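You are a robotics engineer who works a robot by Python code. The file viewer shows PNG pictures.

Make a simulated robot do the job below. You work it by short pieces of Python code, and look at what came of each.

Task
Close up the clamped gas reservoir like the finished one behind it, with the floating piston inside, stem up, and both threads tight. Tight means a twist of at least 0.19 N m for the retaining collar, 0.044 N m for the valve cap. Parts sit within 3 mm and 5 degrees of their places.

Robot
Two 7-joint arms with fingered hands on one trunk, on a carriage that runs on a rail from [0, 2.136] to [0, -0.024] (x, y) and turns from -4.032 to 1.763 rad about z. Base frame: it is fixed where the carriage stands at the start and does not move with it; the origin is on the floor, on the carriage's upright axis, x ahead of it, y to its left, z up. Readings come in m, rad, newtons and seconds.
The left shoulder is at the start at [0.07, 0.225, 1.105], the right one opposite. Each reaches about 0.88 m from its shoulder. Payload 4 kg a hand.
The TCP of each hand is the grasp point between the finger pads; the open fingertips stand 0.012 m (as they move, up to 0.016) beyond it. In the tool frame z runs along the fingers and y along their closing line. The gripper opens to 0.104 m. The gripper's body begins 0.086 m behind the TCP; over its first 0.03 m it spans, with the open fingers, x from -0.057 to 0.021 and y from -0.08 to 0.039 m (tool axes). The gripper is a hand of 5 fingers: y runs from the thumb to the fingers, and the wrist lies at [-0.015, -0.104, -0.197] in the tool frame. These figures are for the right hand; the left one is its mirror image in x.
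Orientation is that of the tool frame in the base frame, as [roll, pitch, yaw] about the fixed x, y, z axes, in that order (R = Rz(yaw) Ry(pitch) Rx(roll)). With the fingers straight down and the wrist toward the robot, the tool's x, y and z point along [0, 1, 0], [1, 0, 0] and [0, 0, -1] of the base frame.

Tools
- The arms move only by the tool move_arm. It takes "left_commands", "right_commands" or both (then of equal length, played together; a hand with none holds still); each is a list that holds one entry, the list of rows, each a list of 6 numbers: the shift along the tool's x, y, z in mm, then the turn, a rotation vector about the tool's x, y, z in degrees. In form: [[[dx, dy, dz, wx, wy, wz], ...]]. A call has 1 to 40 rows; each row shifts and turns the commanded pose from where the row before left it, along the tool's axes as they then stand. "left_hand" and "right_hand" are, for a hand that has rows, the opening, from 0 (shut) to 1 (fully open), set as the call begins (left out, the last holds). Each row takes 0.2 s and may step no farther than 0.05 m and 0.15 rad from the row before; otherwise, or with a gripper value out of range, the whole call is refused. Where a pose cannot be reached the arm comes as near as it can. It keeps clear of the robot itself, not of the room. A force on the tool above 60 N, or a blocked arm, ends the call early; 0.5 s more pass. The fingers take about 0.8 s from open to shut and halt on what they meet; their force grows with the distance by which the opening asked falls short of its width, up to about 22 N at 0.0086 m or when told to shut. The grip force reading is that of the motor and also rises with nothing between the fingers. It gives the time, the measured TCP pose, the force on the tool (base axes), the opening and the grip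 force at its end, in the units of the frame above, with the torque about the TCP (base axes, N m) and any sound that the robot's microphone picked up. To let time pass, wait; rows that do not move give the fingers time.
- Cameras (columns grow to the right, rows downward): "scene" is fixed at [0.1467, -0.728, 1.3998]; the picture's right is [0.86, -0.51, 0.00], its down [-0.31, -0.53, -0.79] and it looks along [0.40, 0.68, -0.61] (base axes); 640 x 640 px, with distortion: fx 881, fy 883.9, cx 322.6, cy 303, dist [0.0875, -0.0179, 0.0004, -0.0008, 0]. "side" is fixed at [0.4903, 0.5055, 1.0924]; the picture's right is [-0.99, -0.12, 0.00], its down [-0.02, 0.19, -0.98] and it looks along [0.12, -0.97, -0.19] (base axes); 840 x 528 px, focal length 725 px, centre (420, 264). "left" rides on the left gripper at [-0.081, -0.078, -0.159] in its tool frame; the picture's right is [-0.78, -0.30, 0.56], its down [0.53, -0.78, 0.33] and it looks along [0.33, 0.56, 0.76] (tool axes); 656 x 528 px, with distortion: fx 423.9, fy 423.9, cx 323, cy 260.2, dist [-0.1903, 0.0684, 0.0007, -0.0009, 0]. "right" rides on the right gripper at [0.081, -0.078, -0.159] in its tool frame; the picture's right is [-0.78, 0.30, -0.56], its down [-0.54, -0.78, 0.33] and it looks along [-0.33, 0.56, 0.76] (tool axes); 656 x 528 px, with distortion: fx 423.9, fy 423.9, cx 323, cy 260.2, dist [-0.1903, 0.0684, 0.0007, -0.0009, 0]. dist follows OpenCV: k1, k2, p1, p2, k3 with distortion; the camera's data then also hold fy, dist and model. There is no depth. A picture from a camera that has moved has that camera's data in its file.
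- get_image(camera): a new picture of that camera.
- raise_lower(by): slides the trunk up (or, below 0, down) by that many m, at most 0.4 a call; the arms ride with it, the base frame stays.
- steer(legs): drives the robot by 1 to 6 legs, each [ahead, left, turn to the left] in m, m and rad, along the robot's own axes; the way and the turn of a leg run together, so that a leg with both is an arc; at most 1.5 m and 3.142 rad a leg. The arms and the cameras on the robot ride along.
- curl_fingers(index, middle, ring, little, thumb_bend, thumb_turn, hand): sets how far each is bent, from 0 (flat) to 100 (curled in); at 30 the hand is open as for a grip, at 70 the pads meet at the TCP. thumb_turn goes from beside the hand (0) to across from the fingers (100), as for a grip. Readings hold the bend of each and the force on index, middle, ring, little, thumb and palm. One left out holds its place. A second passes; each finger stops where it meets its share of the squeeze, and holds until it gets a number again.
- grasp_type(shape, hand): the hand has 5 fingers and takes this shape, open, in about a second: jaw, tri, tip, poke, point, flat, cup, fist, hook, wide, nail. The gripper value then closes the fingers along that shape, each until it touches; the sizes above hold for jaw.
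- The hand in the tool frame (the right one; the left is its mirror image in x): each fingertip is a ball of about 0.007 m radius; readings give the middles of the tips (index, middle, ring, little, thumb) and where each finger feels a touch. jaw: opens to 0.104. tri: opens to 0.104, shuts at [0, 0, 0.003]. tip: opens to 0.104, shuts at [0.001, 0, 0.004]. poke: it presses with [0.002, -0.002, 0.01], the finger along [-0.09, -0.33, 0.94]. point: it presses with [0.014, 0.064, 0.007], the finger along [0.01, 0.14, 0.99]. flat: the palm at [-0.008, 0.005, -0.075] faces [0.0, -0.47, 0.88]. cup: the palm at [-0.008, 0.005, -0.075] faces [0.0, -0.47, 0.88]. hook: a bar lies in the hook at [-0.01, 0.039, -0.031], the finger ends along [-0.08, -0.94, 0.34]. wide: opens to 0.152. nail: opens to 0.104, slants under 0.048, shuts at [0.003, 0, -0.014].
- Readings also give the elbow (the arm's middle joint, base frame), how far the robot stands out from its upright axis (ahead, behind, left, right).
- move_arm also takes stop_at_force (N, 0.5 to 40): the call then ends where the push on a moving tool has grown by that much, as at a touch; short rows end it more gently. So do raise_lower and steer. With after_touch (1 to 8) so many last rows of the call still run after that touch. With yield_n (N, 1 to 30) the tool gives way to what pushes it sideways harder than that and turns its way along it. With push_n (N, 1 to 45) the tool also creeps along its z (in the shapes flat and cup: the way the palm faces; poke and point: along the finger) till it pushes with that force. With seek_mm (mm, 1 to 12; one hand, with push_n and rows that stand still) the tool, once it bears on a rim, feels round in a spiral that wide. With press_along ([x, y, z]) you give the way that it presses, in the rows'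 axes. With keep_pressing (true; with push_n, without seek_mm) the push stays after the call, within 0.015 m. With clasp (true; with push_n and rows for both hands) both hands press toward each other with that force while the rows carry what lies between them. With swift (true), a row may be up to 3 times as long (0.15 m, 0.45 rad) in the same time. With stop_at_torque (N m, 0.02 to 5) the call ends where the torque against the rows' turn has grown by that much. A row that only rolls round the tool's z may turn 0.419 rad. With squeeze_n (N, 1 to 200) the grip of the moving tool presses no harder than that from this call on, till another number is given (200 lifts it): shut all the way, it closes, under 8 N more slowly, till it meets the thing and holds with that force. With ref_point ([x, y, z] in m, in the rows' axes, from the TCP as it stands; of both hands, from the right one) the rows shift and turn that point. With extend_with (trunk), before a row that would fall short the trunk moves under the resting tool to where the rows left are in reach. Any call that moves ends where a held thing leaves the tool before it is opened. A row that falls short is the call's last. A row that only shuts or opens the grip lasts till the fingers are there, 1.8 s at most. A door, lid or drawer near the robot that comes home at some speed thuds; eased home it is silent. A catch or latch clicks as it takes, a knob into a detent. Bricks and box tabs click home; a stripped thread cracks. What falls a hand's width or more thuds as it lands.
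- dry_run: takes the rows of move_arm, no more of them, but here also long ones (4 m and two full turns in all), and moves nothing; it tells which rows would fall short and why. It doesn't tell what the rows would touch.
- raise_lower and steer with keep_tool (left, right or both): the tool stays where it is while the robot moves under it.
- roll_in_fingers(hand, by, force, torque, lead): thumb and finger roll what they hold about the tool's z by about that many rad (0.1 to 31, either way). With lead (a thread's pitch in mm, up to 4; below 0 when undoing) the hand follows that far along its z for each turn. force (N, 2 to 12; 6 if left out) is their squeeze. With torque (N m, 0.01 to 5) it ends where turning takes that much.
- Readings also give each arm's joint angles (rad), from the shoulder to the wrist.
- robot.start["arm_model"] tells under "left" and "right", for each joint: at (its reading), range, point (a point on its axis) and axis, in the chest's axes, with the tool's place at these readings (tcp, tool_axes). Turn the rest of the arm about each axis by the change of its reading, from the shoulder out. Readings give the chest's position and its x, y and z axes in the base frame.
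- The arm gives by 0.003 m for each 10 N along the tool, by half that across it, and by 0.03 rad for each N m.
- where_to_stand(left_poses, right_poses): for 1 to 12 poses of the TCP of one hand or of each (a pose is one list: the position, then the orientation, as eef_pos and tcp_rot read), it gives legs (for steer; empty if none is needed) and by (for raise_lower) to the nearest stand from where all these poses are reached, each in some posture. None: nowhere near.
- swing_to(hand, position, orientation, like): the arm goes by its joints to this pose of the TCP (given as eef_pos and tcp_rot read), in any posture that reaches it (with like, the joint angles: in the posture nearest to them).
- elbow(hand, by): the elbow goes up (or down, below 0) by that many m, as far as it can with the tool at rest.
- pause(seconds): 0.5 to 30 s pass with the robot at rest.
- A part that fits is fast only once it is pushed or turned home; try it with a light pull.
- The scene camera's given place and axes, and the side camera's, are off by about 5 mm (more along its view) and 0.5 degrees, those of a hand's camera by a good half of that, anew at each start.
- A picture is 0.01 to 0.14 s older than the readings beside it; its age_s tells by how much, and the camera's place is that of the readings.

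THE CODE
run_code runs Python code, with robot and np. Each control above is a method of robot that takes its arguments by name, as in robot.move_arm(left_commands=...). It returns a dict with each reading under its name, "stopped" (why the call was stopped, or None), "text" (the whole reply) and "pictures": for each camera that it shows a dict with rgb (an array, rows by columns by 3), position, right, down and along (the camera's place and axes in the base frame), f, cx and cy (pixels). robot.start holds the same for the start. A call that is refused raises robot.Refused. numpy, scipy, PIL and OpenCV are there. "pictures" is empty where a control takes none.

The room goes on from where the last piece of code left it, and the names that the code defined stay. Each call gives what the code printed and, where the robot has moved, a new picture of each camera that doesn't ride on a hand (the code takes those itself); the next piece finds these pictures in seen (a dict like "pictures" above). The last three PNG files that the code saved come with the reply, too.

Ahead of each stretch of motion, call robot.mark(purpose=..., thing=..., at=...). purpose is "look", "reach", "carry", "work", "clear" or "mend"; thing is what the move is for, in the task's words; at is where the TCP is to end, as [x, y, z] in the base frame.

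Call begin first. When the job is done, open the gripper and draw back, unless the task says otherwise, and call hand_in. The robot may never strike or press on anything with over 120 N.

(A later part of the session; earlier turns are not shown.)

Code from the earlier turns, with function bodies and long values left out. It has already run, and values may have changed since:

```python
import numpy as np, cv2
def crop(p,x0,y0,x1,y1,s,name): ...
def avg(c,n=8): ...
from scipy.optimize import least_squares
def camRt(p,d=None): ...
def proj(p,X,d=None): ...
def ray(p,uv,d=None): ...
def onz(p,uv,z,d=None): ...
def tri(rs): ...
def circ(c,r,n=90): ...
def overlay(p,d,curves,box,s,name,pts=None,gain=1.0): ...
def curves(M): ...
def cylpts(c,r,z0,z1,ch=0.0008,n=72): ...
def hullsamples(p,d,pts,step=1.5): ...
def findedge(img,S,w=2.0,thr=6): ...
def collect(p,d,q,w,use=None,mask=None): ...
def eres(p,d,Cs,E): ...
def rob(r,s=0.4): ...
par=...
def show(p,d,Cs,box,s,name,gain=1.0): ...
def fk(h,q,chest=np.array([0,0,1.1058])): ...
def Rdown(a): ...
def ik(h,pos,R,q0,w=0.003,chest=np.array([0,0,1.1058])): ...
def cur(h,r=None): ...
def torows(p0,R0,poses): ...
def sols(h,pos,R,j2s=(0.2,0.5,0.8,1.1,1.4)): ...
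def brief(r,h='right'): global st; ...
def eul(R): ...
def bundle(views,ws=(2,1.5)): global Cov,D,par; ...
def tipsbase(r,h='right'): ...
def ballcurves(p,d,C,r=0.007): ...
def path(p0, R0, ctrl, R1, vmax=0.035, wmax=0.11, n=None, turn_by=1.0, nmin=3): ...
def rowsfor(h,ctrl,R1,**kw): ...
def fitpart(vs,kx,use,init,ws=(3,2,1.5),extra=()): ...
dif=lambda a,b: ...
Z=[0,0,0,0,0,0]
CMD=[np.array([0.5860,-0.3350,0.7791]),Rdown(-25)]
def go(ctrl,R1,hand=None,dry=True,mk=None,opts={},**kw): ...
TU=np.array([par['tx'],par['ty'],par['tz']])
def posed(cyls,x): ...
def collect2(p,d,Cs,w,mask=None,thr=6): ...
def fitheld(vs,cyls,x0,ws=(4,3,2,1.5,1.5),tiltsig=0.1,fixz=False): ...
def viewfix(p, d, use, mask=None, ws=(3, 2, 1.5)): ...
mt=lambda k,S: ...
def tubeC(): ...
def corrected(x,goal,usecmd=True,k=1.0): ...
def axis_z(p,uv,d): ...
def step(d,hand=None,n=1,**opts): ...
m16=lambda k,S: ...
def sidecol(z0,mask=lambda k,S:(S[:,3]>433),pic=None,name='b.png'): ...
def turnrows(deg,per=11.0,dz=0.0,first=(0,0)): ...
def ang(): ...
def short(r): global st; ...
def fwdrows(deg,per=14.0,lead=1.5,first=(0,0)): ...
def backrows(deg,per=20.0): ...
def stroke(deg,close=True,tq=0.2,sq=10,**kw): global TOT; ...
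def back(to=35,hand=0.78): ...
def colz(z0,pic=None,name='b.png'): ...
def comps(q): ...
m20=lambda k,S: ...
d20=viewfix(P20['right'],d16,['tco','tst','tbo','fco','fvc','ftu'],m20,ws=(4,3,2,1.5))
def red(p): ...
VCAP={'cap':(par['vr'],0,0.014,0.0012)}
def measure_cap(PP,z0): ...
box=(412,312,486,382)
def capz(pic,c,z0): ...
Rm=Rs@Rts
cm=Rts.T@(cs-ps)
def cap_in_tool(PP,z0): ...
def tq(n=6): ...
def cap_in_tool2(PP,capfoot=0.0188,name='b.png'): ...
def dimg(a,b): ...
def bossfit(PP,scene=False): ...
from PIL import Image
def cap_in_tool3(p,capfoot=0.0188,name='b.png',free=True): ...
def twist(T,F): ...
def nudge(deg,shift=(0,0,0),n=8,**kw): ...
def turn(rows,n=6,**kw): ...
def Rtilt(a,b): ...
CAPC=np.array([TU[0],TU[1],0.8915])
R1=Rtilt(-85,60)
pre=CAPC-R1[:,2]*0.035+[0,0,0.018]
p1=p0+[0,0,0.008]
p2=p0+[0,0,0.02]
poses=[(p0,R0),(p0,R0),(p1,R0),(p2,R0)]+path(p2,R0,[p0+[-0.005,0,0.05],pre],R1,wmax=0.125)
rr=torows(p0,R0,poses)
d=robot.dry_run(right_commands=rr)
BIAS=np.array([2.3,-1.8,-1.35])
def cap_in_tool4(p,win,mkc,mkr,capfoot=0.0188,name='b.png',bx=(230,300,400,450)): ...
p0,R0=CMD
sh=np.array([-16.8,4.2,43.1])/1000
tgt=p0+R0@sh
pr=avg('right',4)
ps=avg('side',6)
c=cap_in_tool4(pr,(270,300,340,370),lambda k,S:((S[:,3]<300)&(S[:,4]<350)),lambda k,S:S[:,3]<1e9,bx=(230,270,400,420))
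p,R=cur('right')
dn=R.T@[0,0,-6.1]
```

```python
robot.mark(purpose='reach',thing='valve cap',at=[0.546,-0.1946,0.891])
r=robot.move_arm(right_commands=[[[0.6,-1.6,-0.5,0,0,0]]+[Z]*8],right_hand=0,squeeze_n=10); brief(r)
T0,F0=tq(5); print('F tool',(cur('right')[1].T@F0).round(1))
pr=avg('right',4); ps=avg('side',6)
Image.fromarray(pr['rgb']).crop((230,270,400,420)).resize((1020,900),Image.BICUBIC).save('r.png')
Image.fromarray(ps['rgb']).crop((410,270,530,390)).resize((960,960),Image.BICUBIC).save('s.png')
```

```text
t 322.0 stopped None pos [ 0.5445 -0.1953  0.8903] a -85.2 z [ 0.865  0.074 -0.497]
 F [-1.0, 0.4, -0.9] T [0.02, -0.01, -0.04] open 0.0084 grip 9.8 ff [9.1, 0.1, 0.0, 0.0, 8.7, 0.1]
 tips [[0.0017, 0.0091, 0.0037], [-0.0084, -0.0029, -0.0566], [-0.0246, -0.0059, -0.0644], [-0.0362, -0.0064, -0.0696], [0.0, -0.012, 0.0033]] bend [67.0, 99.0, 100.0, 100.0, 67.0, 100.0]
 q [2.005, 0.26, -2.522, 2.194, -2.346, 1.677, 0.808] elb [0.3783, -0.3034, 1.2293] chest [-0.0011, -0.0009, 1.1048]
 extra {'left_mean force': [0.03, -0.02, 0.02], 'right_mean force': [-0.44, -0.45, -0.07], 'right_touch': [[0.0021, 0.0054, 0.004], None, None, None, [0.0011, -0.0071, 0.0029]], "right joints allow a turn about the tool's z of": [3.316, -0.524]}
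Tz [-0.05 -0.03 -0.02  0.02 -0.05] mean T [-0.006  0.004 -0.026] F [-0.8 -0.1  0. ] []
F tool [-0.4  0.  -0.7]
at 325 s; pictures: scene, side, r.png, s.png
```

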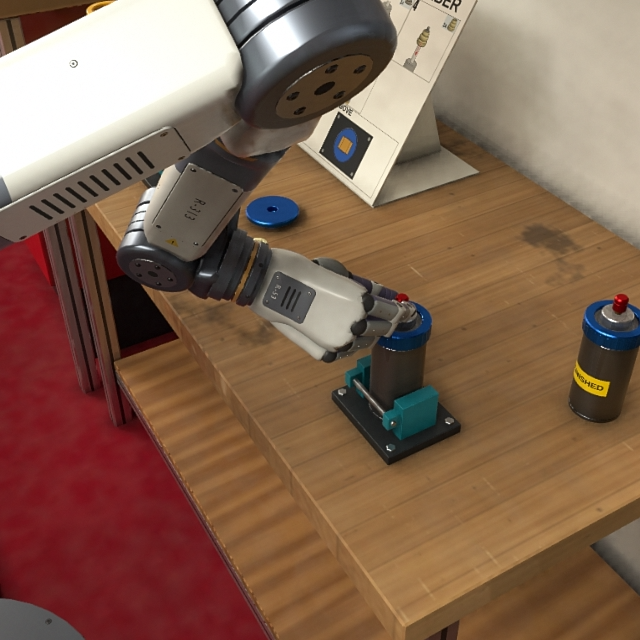

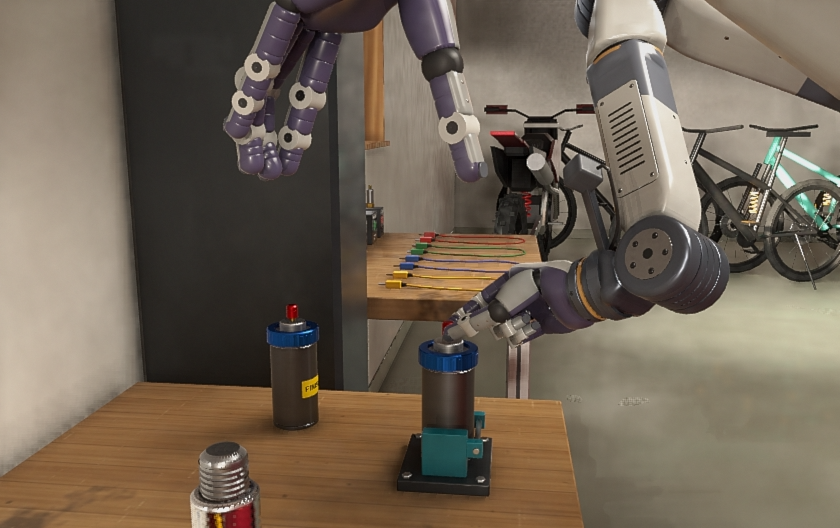

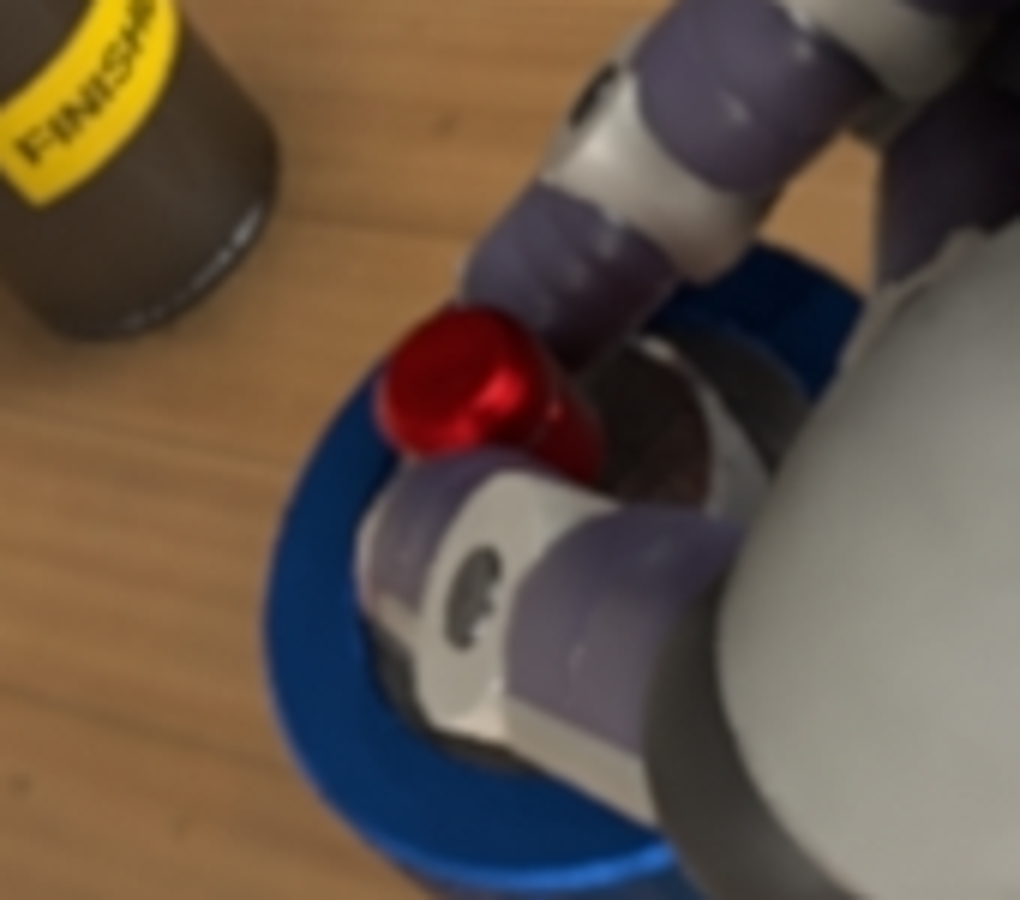

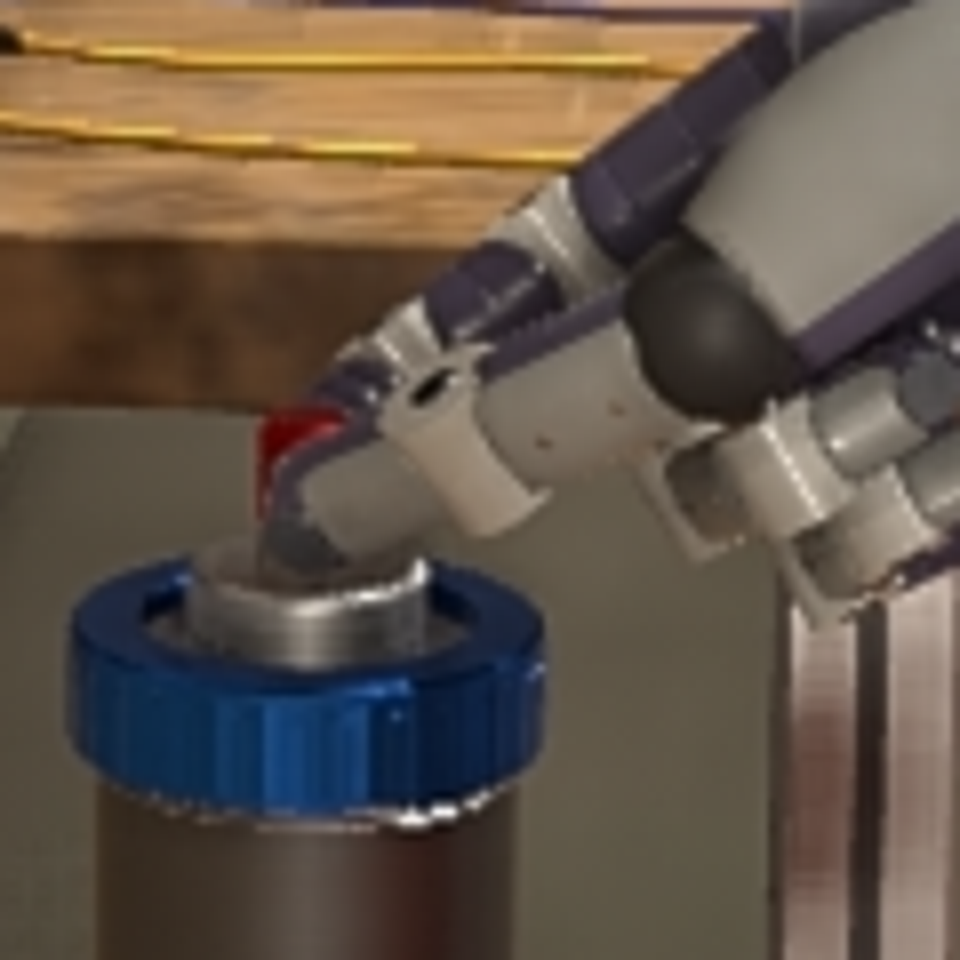

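```python
robot.mark(purpose='work',thing='valve cap',at=[0.545,-0.194,0.891])
REF=[0.0016,-0.0009,0.0035]
def twist(T,F):
    R=cur('right')[1]; return T[2]-np.cross(R@np.array(REF),F)[2]
def vrows(deg,n,shift=(0,0,0)):
    ax=cur('right')[1].T@[0,0,-1.]
    return [[*(np.array(shift,float)/n).tolist(),*(ax*deg/n).tolist()]]*n
def turn(rows,n=6,**kw):
    r=robot.move_arm(right_commands=[rows],ref_point=REF,**kw); short(r)
    print(' touch',r.get('right_touch'),'tips',[r['right_fingertips'][i] for i in (0,4)])
    T=[r['right_wrist_torque']];F=[]
    for i in range(n):
        r=robot.pause(seconds=0.5); T.append(r['right_wrist_torque']); F.append(r['right_mean force'])
        print('  ',r['clock'],'T',r['right_wrist_torque'],'F',r['right_mean force'],'ff',r['right_finger forces'],r['right_grasp_force'],r.get('heard',''))
    short(r); print(' touch',r.get('right_touch'),'tips',[r['right_fingertips'][i] for i in (0,4)])
    T=np.array(T).mean(0);F=np.array(F).mean(0)
    print('mean T',T.round(3),'twist',round(twist(T,F),4)); return T,F
T,F=turn(vrows(15,6,(0.35,0,0.6)),n=4,stop_at_torque=0.1)
pr=avg('right',4); ps=avg('side',6)
Image.fromarray(pr['rgb']).crop((230,270,400,420)).resize((1020,900),Image.BICUBIC).save('r.png')
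Image.fromarray(ps['rgb']).crop((410,270,530,390)).resize((960,960),Image.BICUBIC).save('s.png')
```

```text
t 326.1 stop None pos [ 0.5453 -0.1927  0.8912] a -99.9 F [-2.0, 0.9, 0.2] T [0.0, 0.0, 0.08] open 0.0085 ff [8.7, 0.0, 0.0, 0.0, 10.5, 0.0] q [1.918, 0.215, -2.384, 2.04, -2.103, 1.824, 0.831] 
 touch [[0.0005, 0.0057, 0.0042], None, None, None, [0.0006, -0.0068, 0.0044]] tips [[0.0008, 0.0104, 0.0033], [-0.0018, -0.0105, 0.0021]]
   326.6 T [-0.02, 0.0, 0.04] F [-2.22, 1.21, 0.1] ff [8.6, 0.0, 0.0, 0.0, 10.5, 0.0] 10.1 
   327.1 T [-0.01, 0.01, 0.05] F [-2.73, 1.54, -0.05] ff [8.5, 0.0, 0.0, 0.0, 10.3, 0.1] 9.6 
   327.6 T [0.05, -0.02, 0.06] F [-2.45, 1.6, 0.03] ff [8.6, 0.0, 0.0, 0.0, 10.5, 0.0] 9.6 
   328.1 T [0.02, -0.01, 0.07] F [-2.18, 1.29, -0.11] ff [8.5, 0.0, 0.0, 0.0, 10.0, 0.0] 10.1 
t 328.1 stop None pos [ 0.5455 -0.1927  0.8909] a -99.8 F [-2.4, 1.3, 0.0] T [0.02, -0.01, 0.07] open 0.0086 ff [8.5, 0.0, 0.0, 0.0, 10.0, 0.0] q [1.918, 0.215, -2.386, 2.04, -2.105, 1.824, 0.831] 
 touch [[0.0004, 0.006, 0.0034], None, None, None, [0.0014, -0.0074, 0.0028]] tips [[0.0008, 0.0104, 0.0033], [0.0, -0.0121, 0.0029]]
mean T [ 0.008 -0.004  0.06 ] twist 0.0539
at 328 s; pictures: scene, side, r.png, s.png
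```

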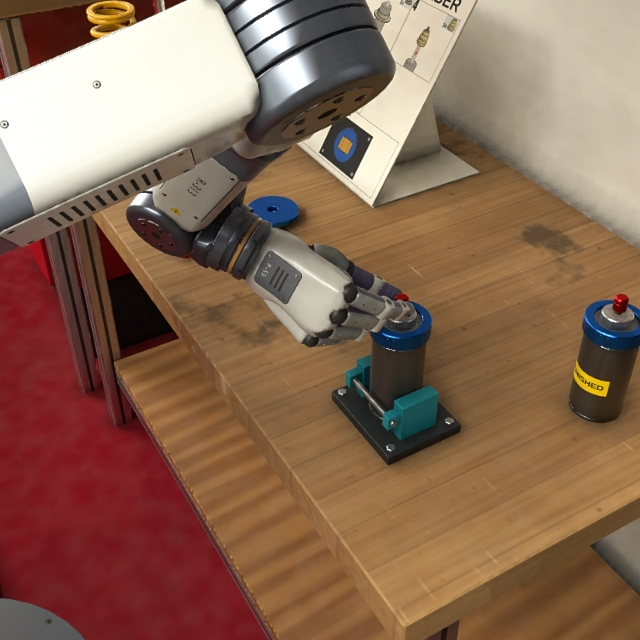

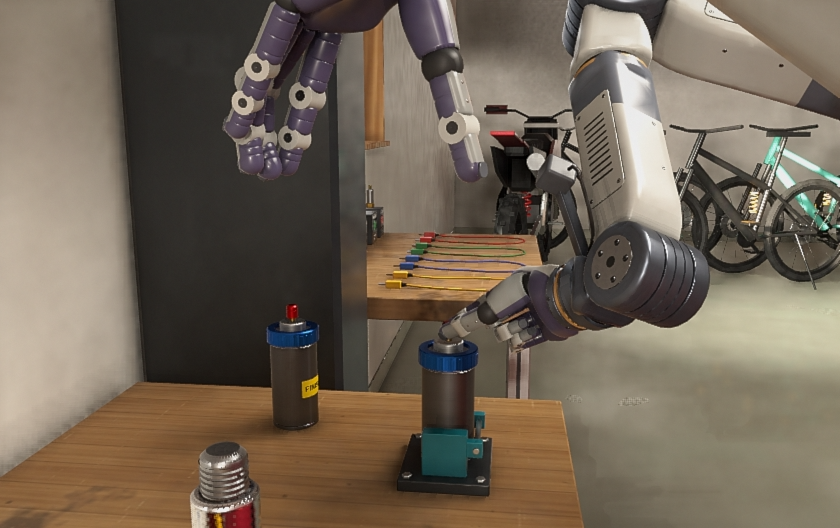

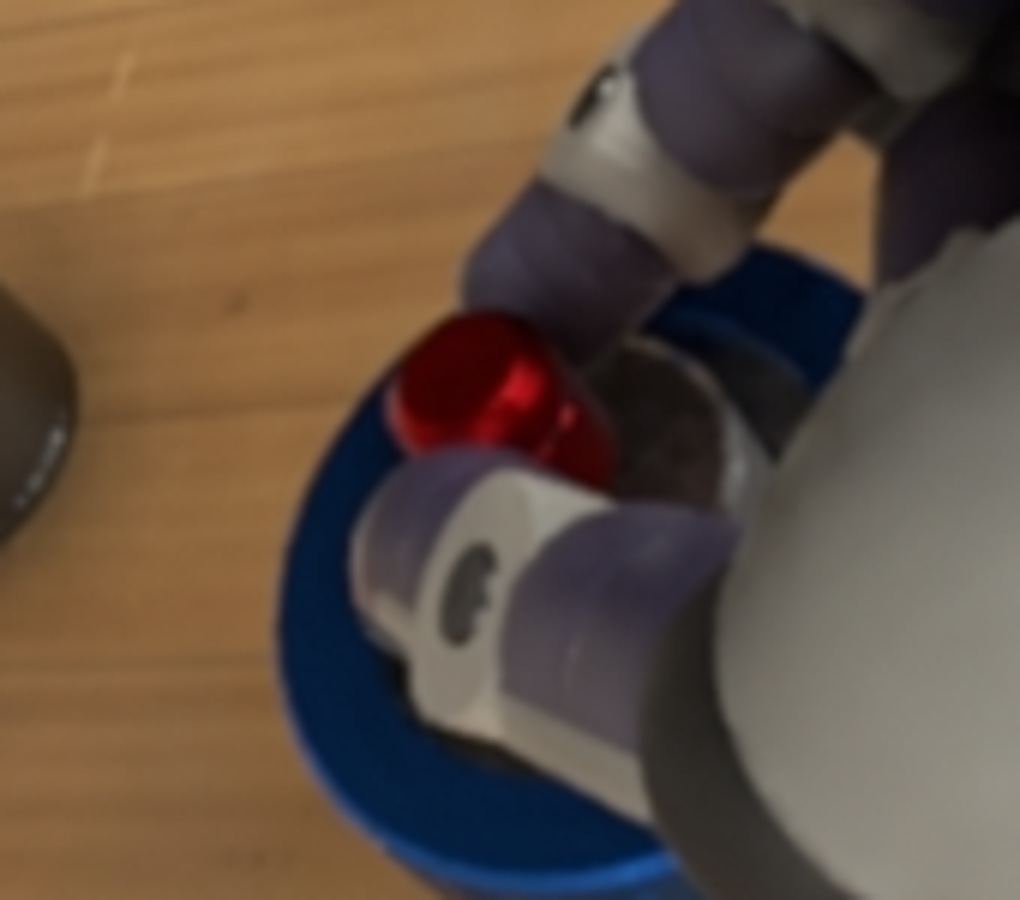

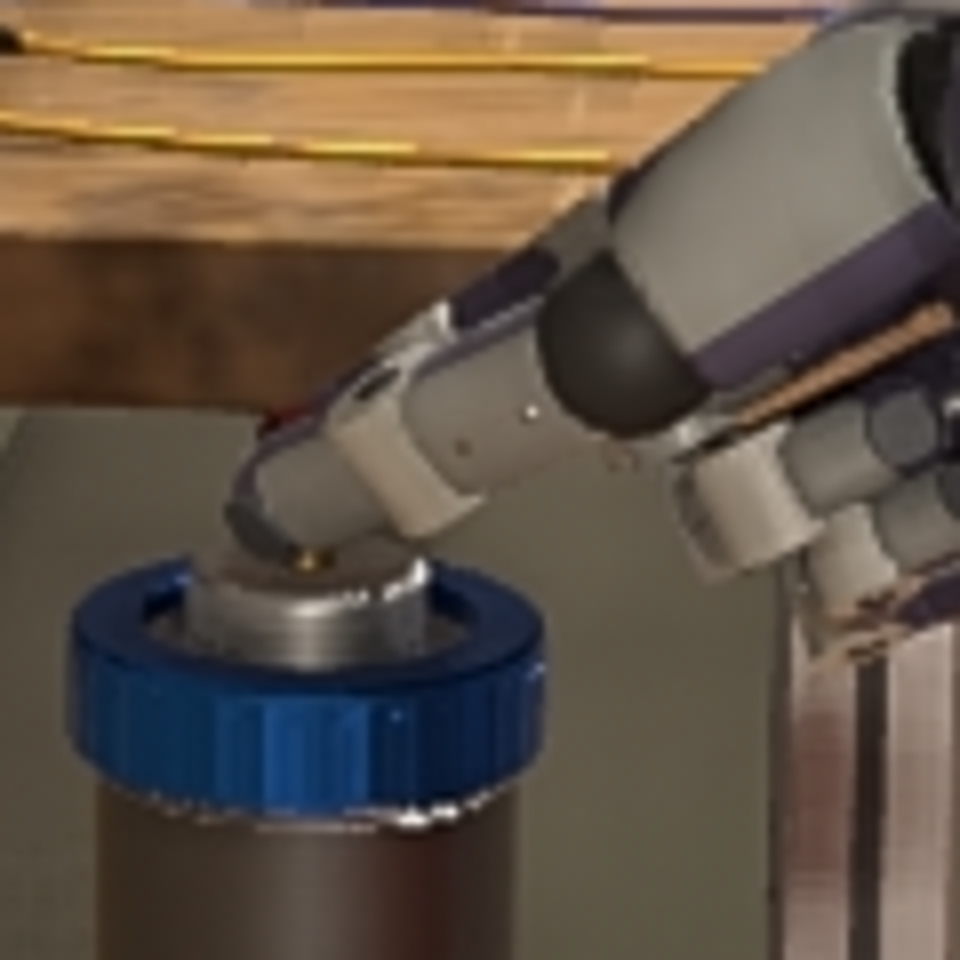

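```python
REF=[0.0010,-0.0008,0.0033]
T,F=turn(vrows(8,4),n=8,stop_at_torque=0.04,squeeze_n=12)
pr=avg('right',4)
Image.fromarray(pr['rgb']).crop((230,270,400,420)).resize((1020,900),Image.BICUBIC).save('r.png')
```

```text
t 329.2 stop None pos [ 0.5449 -0.1922  0.8909] a -107.7 F [-2.5, 1.6, -0.4] T [-0.01, -0.01, 0.03] open 0.0075 ff [9.8, 0.1, 0.0, 0.0, 12.1, 0.0] q [1.883, 0.185, -2.335, 1.943, -1.984, 1.883, 0.85] 
 touch [[0.0007, 0.0063, 0.0034], None, None, None, [0.0019, -0.0072, 0.0031]] tips [[0.0013, 0.0106, 0.0046], [0.0, -0.0121, 0.0029]]
   329.7 T [-0.02, 0.02, 0.03] F [-2.31, 1.75, 0.25] ff [9.9, 0.0, 0.0, 0.1, 12.2, 0.0] 11.9 
   330.2 T [0.0, 0.01, 0.04] F [-2.29, 2.03, 0.07] ff [9.8, 0.0, 0.1, 0.0, 12.2, 0.0] 12.1 
   330.7 T [-0.05, -0.03, 0.03] F [-2.82, 1.77, 0.09] ff [10.2, 0.0, 0.1, 0.0, 11.9, 0.1] 12.2 
   331.2 T [-0.04, 0.04, 0.05] F [-3.02, 1.54, -0.13] ff [10.0, 0.0, 0.1, 0.1, 11.9, 0.0] 11.8 
   331.8 T [-0.02, -0.01, 0.04] F [-2.39, 1.56, 0.02] ff [10.1, 0.1, 0.1, 0.0, 11.9, 0.1] 12.5 
   332.3 T [0.0, 0.0, 0.05] F [-3.04, 1.77, 0.06] ff [10.1, 0.1, 0.0, 0.0, 11.9, 0.0] 11.6 
   332.8 T [0.04, 0.02, 0.06] F [-2.57, 1.56, -0.07] ff [9.9, 0.0, 0.0, 0.0, 12.0, 0.1] 12.2 
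   333.3 T [0.03, 0.03, 0.06] F [-2.93, 1.58, 0.28] ff [10.0, 0.0, 0.0, 0.0, 11.7, 0.0] 12.6 
t 333.3 stop None pos [ 0.5447 -0.1914  0.893 ] a -107.8 F [-3.4, 1.5, 0.3] T [0.03, 0.03, 0.06] open 0.0079 ff [10.0, 0.0, 0.0, 0.0, 11.7, 0.0] q [1.883, 0.185, -2.334, 1.941, -1.983, 1.885, 0.85] 
 touch [[0.002, 0.0068, 0.0044], None, None, None, [0.0023, -0.0061, 0.0035]] tips [[0.0013, 0.0106, 0.0046], [0.0, -0.0114, 0.003]]
mean T [-0.008  0.008  0.043] twist 0.0382
at 333 s; pictures: scene, side, r.png
```

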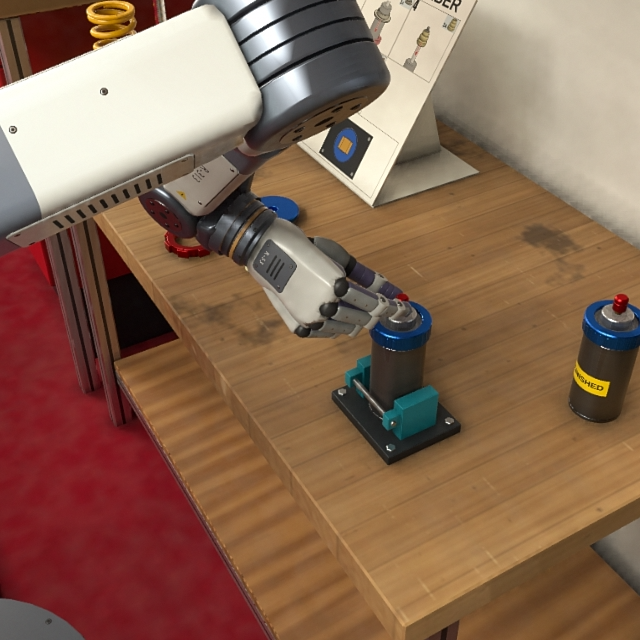

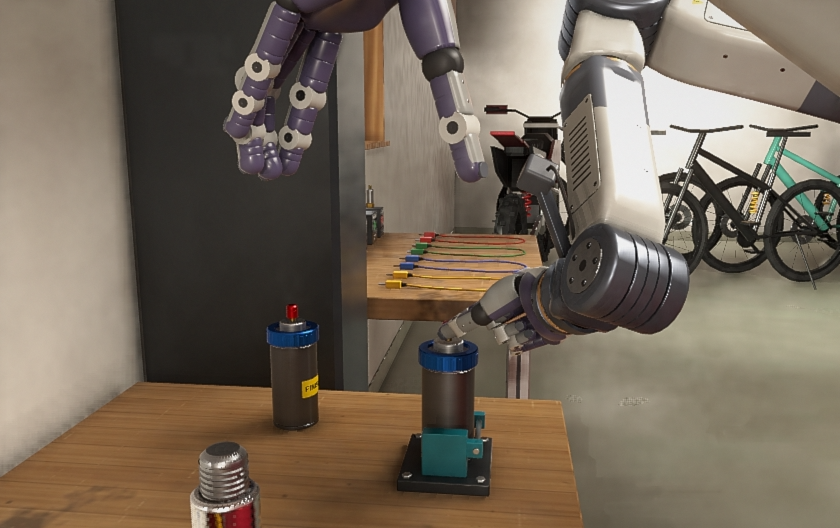

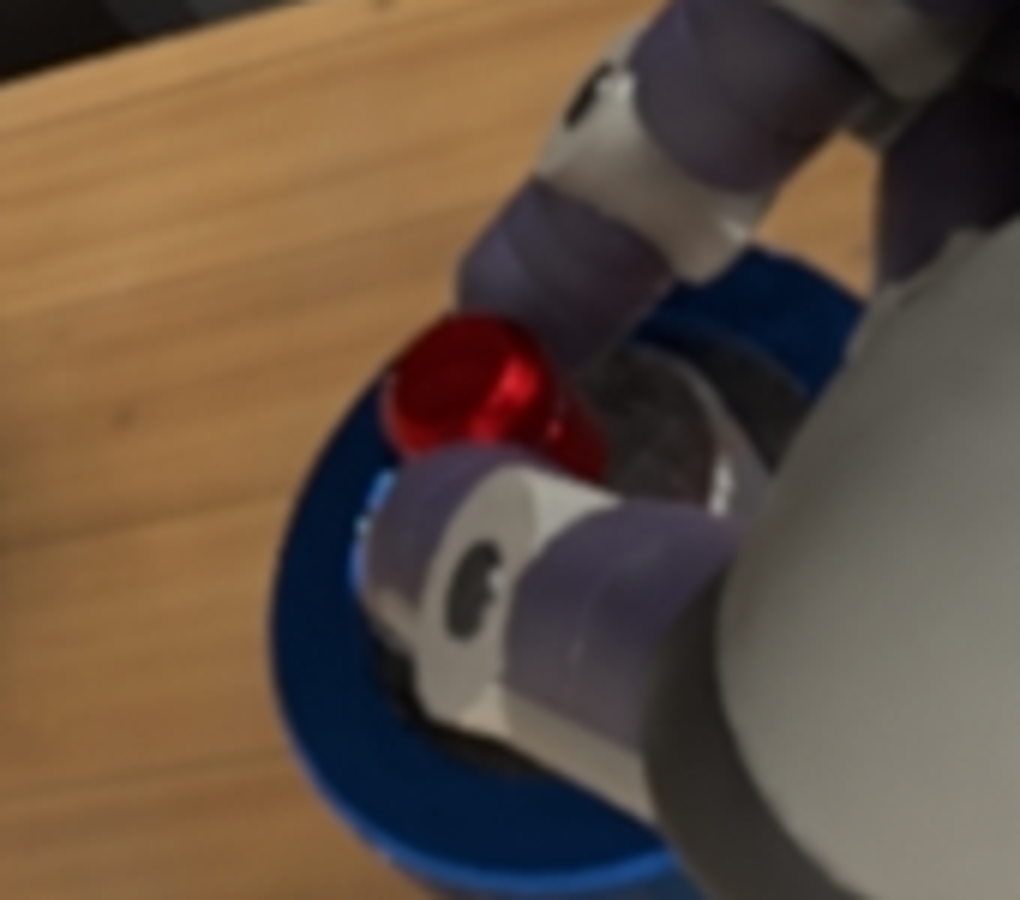

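```python
def hF(F):
    R=cur('right')[1]; f=R[:,2]*[1,1,0]; f/=np.linalg.norm(f); return np.array([f@F,R[:,1]@F,F[2]]).round(2)
T,F=turn(vrows(6,3,(0.4,-0.2,0.7)),n=6,stop_at_torque=0.05,squeeze_n=14); print('fwd,y,up',hF(F))
pr=avg('right',4)
Image.fromarray(pr['rgb']).crop((230,270,400,420)).resize((1020,900),Image.BICUBIC).save('r.png')
```

```text
t 334.1 stop None pos [ 0.5454 -0.1927  0.8919] a -113.7 F [-4.2, 1.8, -0.1] T [0.01, -0.01, 0.01] open 0.0083 ff [12.8, 0.1, 0.0, 0.1, 14.0, 0.0] q [1.855, 0.159, -2.306, 1.859, -1.906, 1.93, 0.869] 
 touch [[0.0009, 0.0055, 0.0037], None, None, None, [0.0007, -0.006, 0.003]] tips [[0.0013, 0.0106, 0.0046], [-0.0002, -0.0109, 0.0019]]
   334.6 T [0.0, 0.01, 0.06] F [-2.73, 1.72, 0.08] ff [12.8, 0.0, 0.0, 0.1, 14.0, 0.0] 13.4 
   335.1 T [0.02, 0.04, 0.04] F [-2.9, 1.18, 0.32] ff [12.7, 0.0, 0.1, 0.0, 14.1, 0.1] 13.6 
   335.6 T [0.04, 0.01, 0.0] F [-2.6, 1.41, -0.23] ff [12.6, 0.0, 0.0, 0.0, 14.1, 0.1] 14.0 
   336.1 T [-0.01, 0.03, 0.05] F [-3.19, 1.96, 0.06] ff [12.7, 0.1, 0.0, 0.0, 14.1, 0.1] 14.1 
   336.6 T [0.06, 0.01, 0.04] F [-2.48, 1.77, -0.07] ff [12.7, 0.0, 0.0, 0.0, 14.1, 0.0] 13.7 
   337.1 T [-0.01, 0.0, 0.07] F [-2.51, 1.7, -0.06] ff [12.7, 0.1, 0.0, 0.0, 13.9, 0.0] 14.2 
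t 337.1 stop None pos [ 0.5454 -0.1926  0.8919] a -113.8 F [-2.4, 1.8, 0.3] T [-0.01, 0.0, 0.07] open 0.0083 ff [12.7, 0.1, 0.0, 0.0, 13.9, 0.0] q [1.855, 0.159, -2.306, 1.859, -1.904, 1.932, 0.871] 
 touch [[0.001, 0.0071, 0.0041], None, None, None, [0.0007, -0.0062, 0.0026]] tips [[0.0013, 0.0106, 0.0046], [-0.0002, -0.0109, 0.0019]]
mean T [0.016 0.013 0.039] twist 0.0348
fwd,y,up [-3.16 -0.38  0.02]
at 337 s; pictures: scene, side, r.png
```

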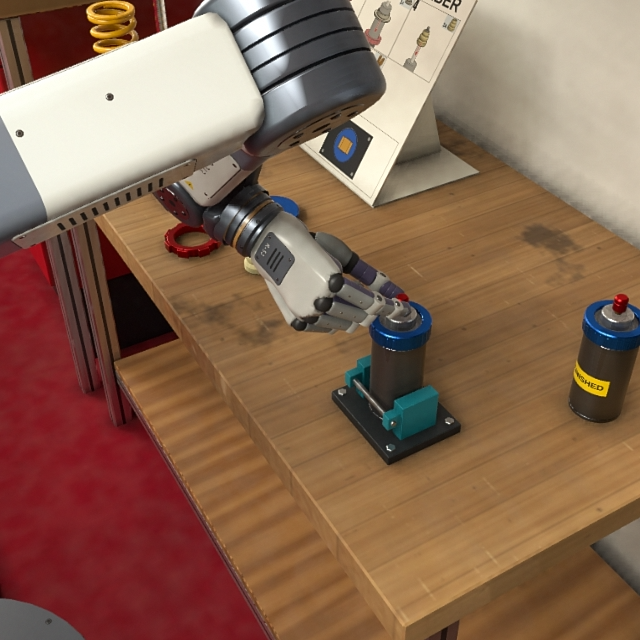

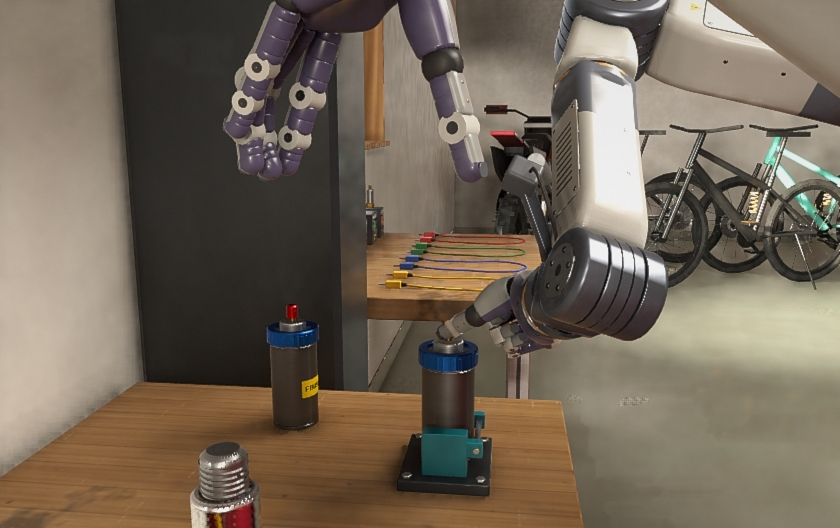

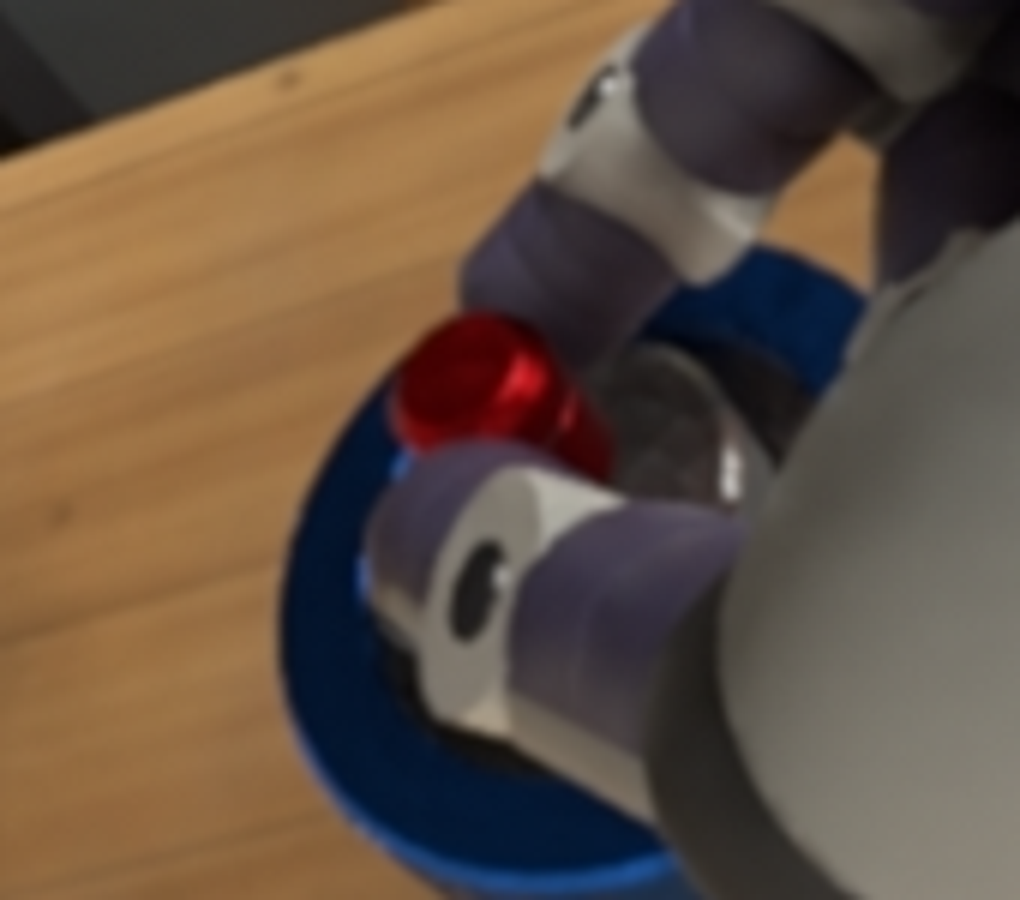

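```python
SN={}
def snap(k): SN[k]={c:avg(c,16) for c in ('right','side','scene')}
snap('a114')
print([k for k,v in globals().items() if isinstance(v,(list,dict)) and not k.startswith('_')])
def crop(p,b,s,g=1.0):
    im=np.array(Image.fromarray(p['rgb']).crop(b).resize(((b[2]-b[0])*s,(b[3]-b[1])*s),Image.BICUBIC)); return np.uint8(255*(im/255.)**(1/g))
Image.fromarray(crop(SN['a114']['right'],(290,300,380,380),12,1.8)).save('r.png')
Image.fromarray(crop(SN['a114']['scene'],(365,285,440,355),14,1.0)).save('c.png')
d=robot.dry_run(right_commands=[vrows(36,12)]); print(d['text'][:300])
```

```text
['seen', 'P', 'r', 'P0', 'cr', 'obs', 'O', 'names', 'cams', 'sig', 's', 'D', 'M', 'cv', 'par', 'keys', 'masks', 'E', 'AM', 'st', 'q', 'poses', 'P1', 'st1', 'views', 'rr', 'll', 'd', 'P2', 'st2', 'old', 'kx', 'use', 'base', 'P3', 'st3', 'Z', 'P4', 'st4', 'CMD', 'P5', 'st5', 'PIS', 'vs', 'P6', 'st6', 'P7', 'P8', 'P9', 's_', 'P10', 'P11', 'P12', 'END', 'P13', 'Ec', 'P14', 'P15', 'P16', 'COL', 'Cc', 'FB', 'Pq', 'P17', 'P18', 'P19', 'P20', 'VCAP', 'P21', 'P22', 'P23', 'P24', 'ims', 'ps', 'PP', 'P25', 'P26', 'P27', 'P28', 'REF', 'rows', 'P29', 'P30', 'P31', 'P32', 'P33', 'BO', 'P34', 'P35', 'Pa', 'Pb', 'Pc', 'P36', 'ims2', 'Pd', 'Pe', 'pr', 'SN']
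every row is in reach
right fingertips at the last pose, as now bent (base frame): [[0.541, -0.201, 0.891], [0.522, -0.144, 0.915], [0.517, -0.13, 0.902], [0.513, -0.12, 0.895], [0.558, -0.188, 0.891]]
at 337 s; pictures: scene, side, r.png, c.png
```

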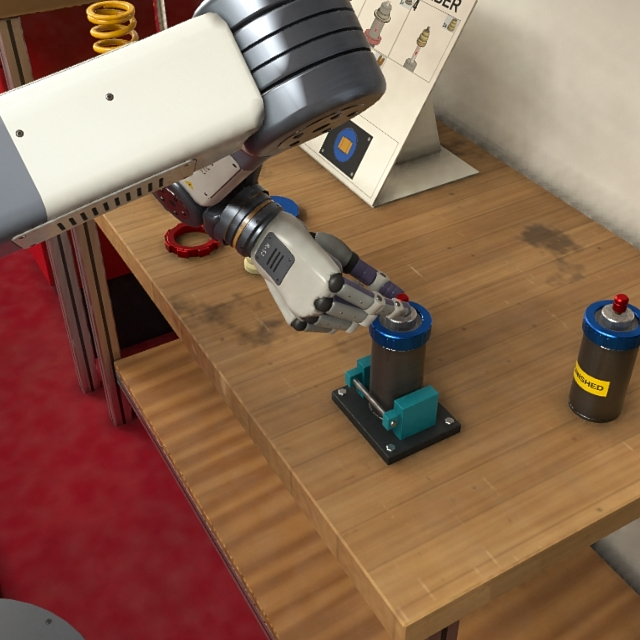

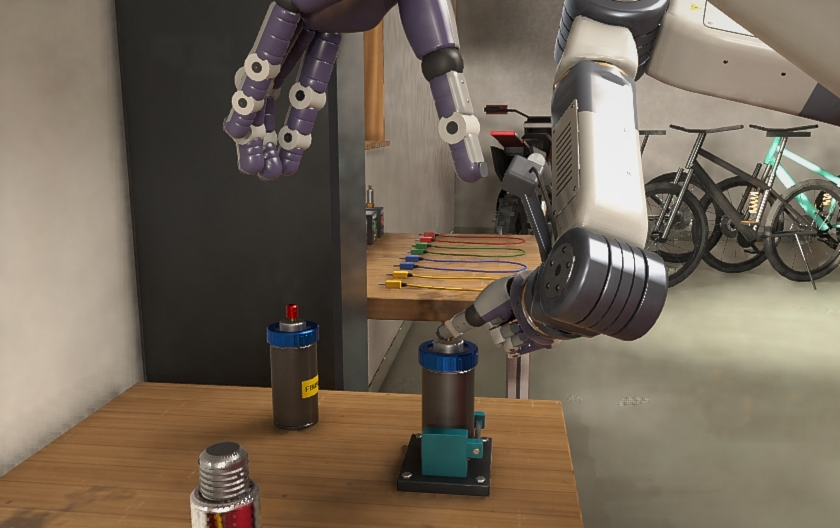

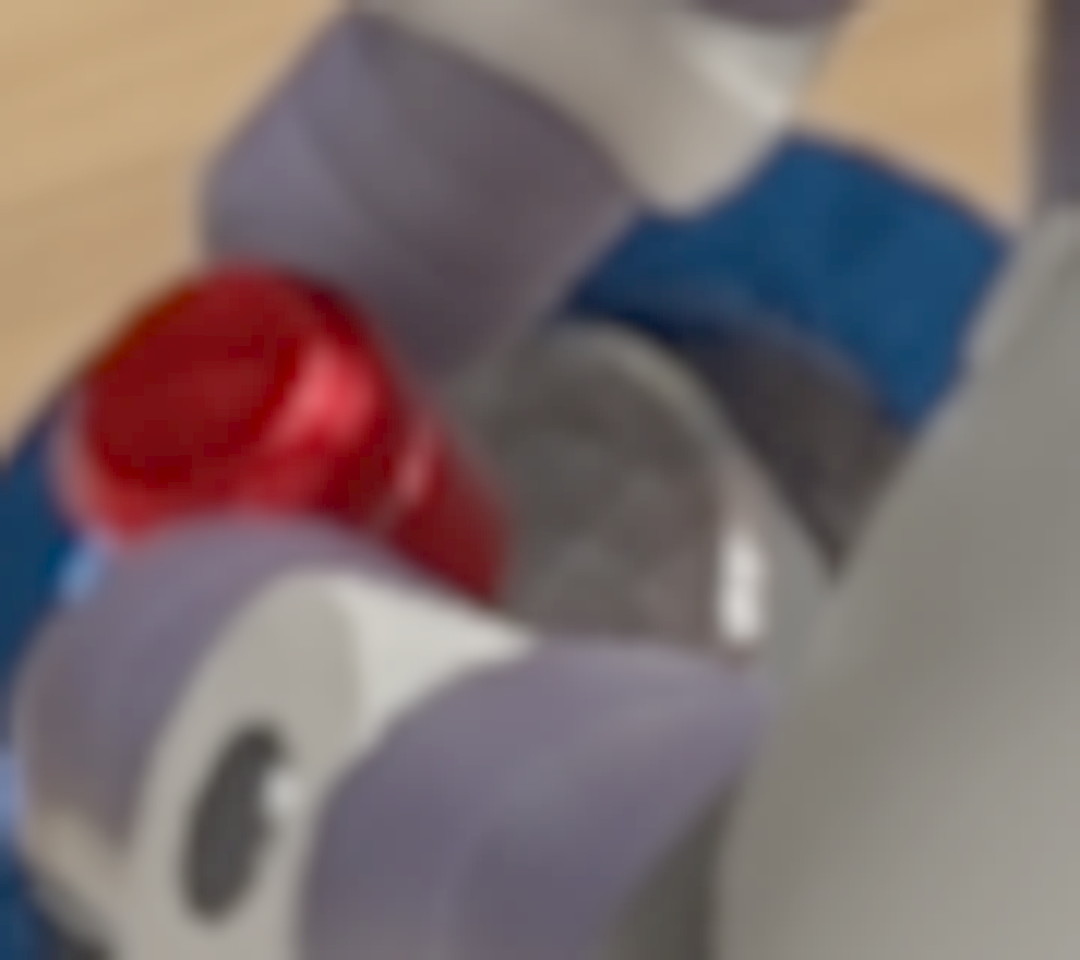

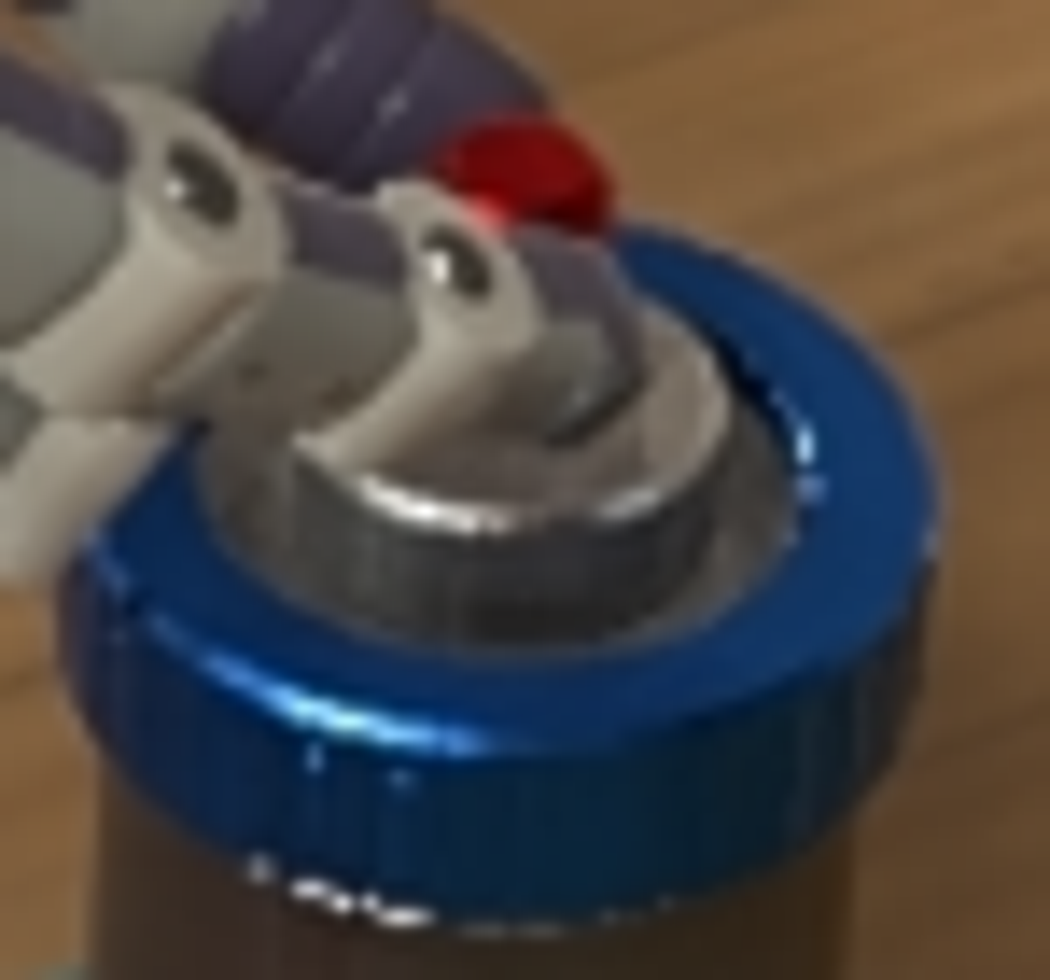

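```python
T,F=turn(vrows(20,6,(-0.15,0,-0.25)),n=8,stop_at_torque=0.05); print('fwd,y,up',hF(F))
snap('a134')
Image.fromarray(np.hstack([crop(SN[k]['right'],(290,300,380,380),8,1.8) for k in ('a114','a134')])).save('r.png')
Image.fromarray(np.hstack([crop(SN[k]['scene'],(365,285,440,355),10,1.0) for k in ('a114','a134')])).save('c.png')
Image.fromarray(np.hstack([crop(SN[k]['side'],box,10,1.0) for k in ('a114','a134')])).save('s.png')
```

```text
t 338.8 stop None pos [ 0.5452 -0.1898  0.8932] a -133.7 F [-7.3, 3.2, -0.4] T [0.02, 0.02, 0.06] open 0.0074 ff [14.4, 0.0, 0.0, 0.0, 14.5, 0.0] q [1.803, 0.072, -2.269, 1.567, -1.634, 2.023, 0.927] pop
 touch [[0.0024, 0.0053, 0.0049], None, None, None, [0.0001, -0.0072, 0.0042]] tips [[0.0005, 0.0093, 0.0041], [-0.0015, -0.0112, 0.0016]]
   339.3 T [-0.05, 0.06, 0.0] F [-7.95, 4.05, -1.91] ff [13.5, 0.0, 0.1, 0.0, 12.6, 0.1] 14.3 
   339.8 T [-0.03, -0.01, -0.01] F [-7.35, 4.31, -1.99] ff [13.6, 0.1, 0.1, 0.0, 12.7, 0.0] 13.9 
   340.3 T [-0.06, 0.04, -0.01] F [-7.6, 4.48, -1.6] ff [13.7, 0.1, 0.0, 0.0, 12.7, 0.0] 13.7 
   340.8 T [-0.04, 0.03, 0.01] F [-7.82, 4.45, -1.03] ff [13.3, 0.0, 0.1, 0.0, 12.5, 0.0] 13.8 
   341.3 T [-0.02, 0.05, 0.0] F [-7.36, 3.84, -1.31] ff [13.3, 0.0, 0.1, 0.0, 12.4, 0.1] 13.9 
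   341.8 T [-0.01, 0.05, -0.01] F [-7.45, 4.12, -1.31] ff [13.3, 0.0, 0.0, 0.1, 12.4, 0.0] 14.3 
   342.3 T [-0.01, 0.02, 0.05] F [-7.98, 4.32, -1.19] ff [13.2, 0.0, 0.0, 0.0, 12.5, 0.0] 14.0 
   342.8 T [-0.01, 0.03, -0.03] F [-8.04, 4.25, -1.43] ff [13.3, 0.0, 0.0, 0.0, 12.4, 0.0] 14.2 
t 342.8 stop None pos [ 0.5427 -0.1881  0.8929] a -133.6 F [-7.7, 4.6, -0.4] T [-0.01, 0.03, -0.03] open 0.0077 ff [13.3, 0.0, 0.0, 0.0, 12.4, 0.0] q [1.801, 0.07, -2.267, 1.567, -1.632, 2.025, 0.929] 
 touch [[0.0016, 0.0043, 0.0046], None, None, None, [0.0012, -0.006, 0.0051]] tips [[0.0005, 0.0093, 0.0041], [0.0006, -0.0112, 0.002]]
mean T [-0.023  0.032  0.007] twist 0.0074
fwd,y,up [-8.48  2.24 -1.47]
at 343 s; pictures: scene, side, r.png, c.png, s.png
```

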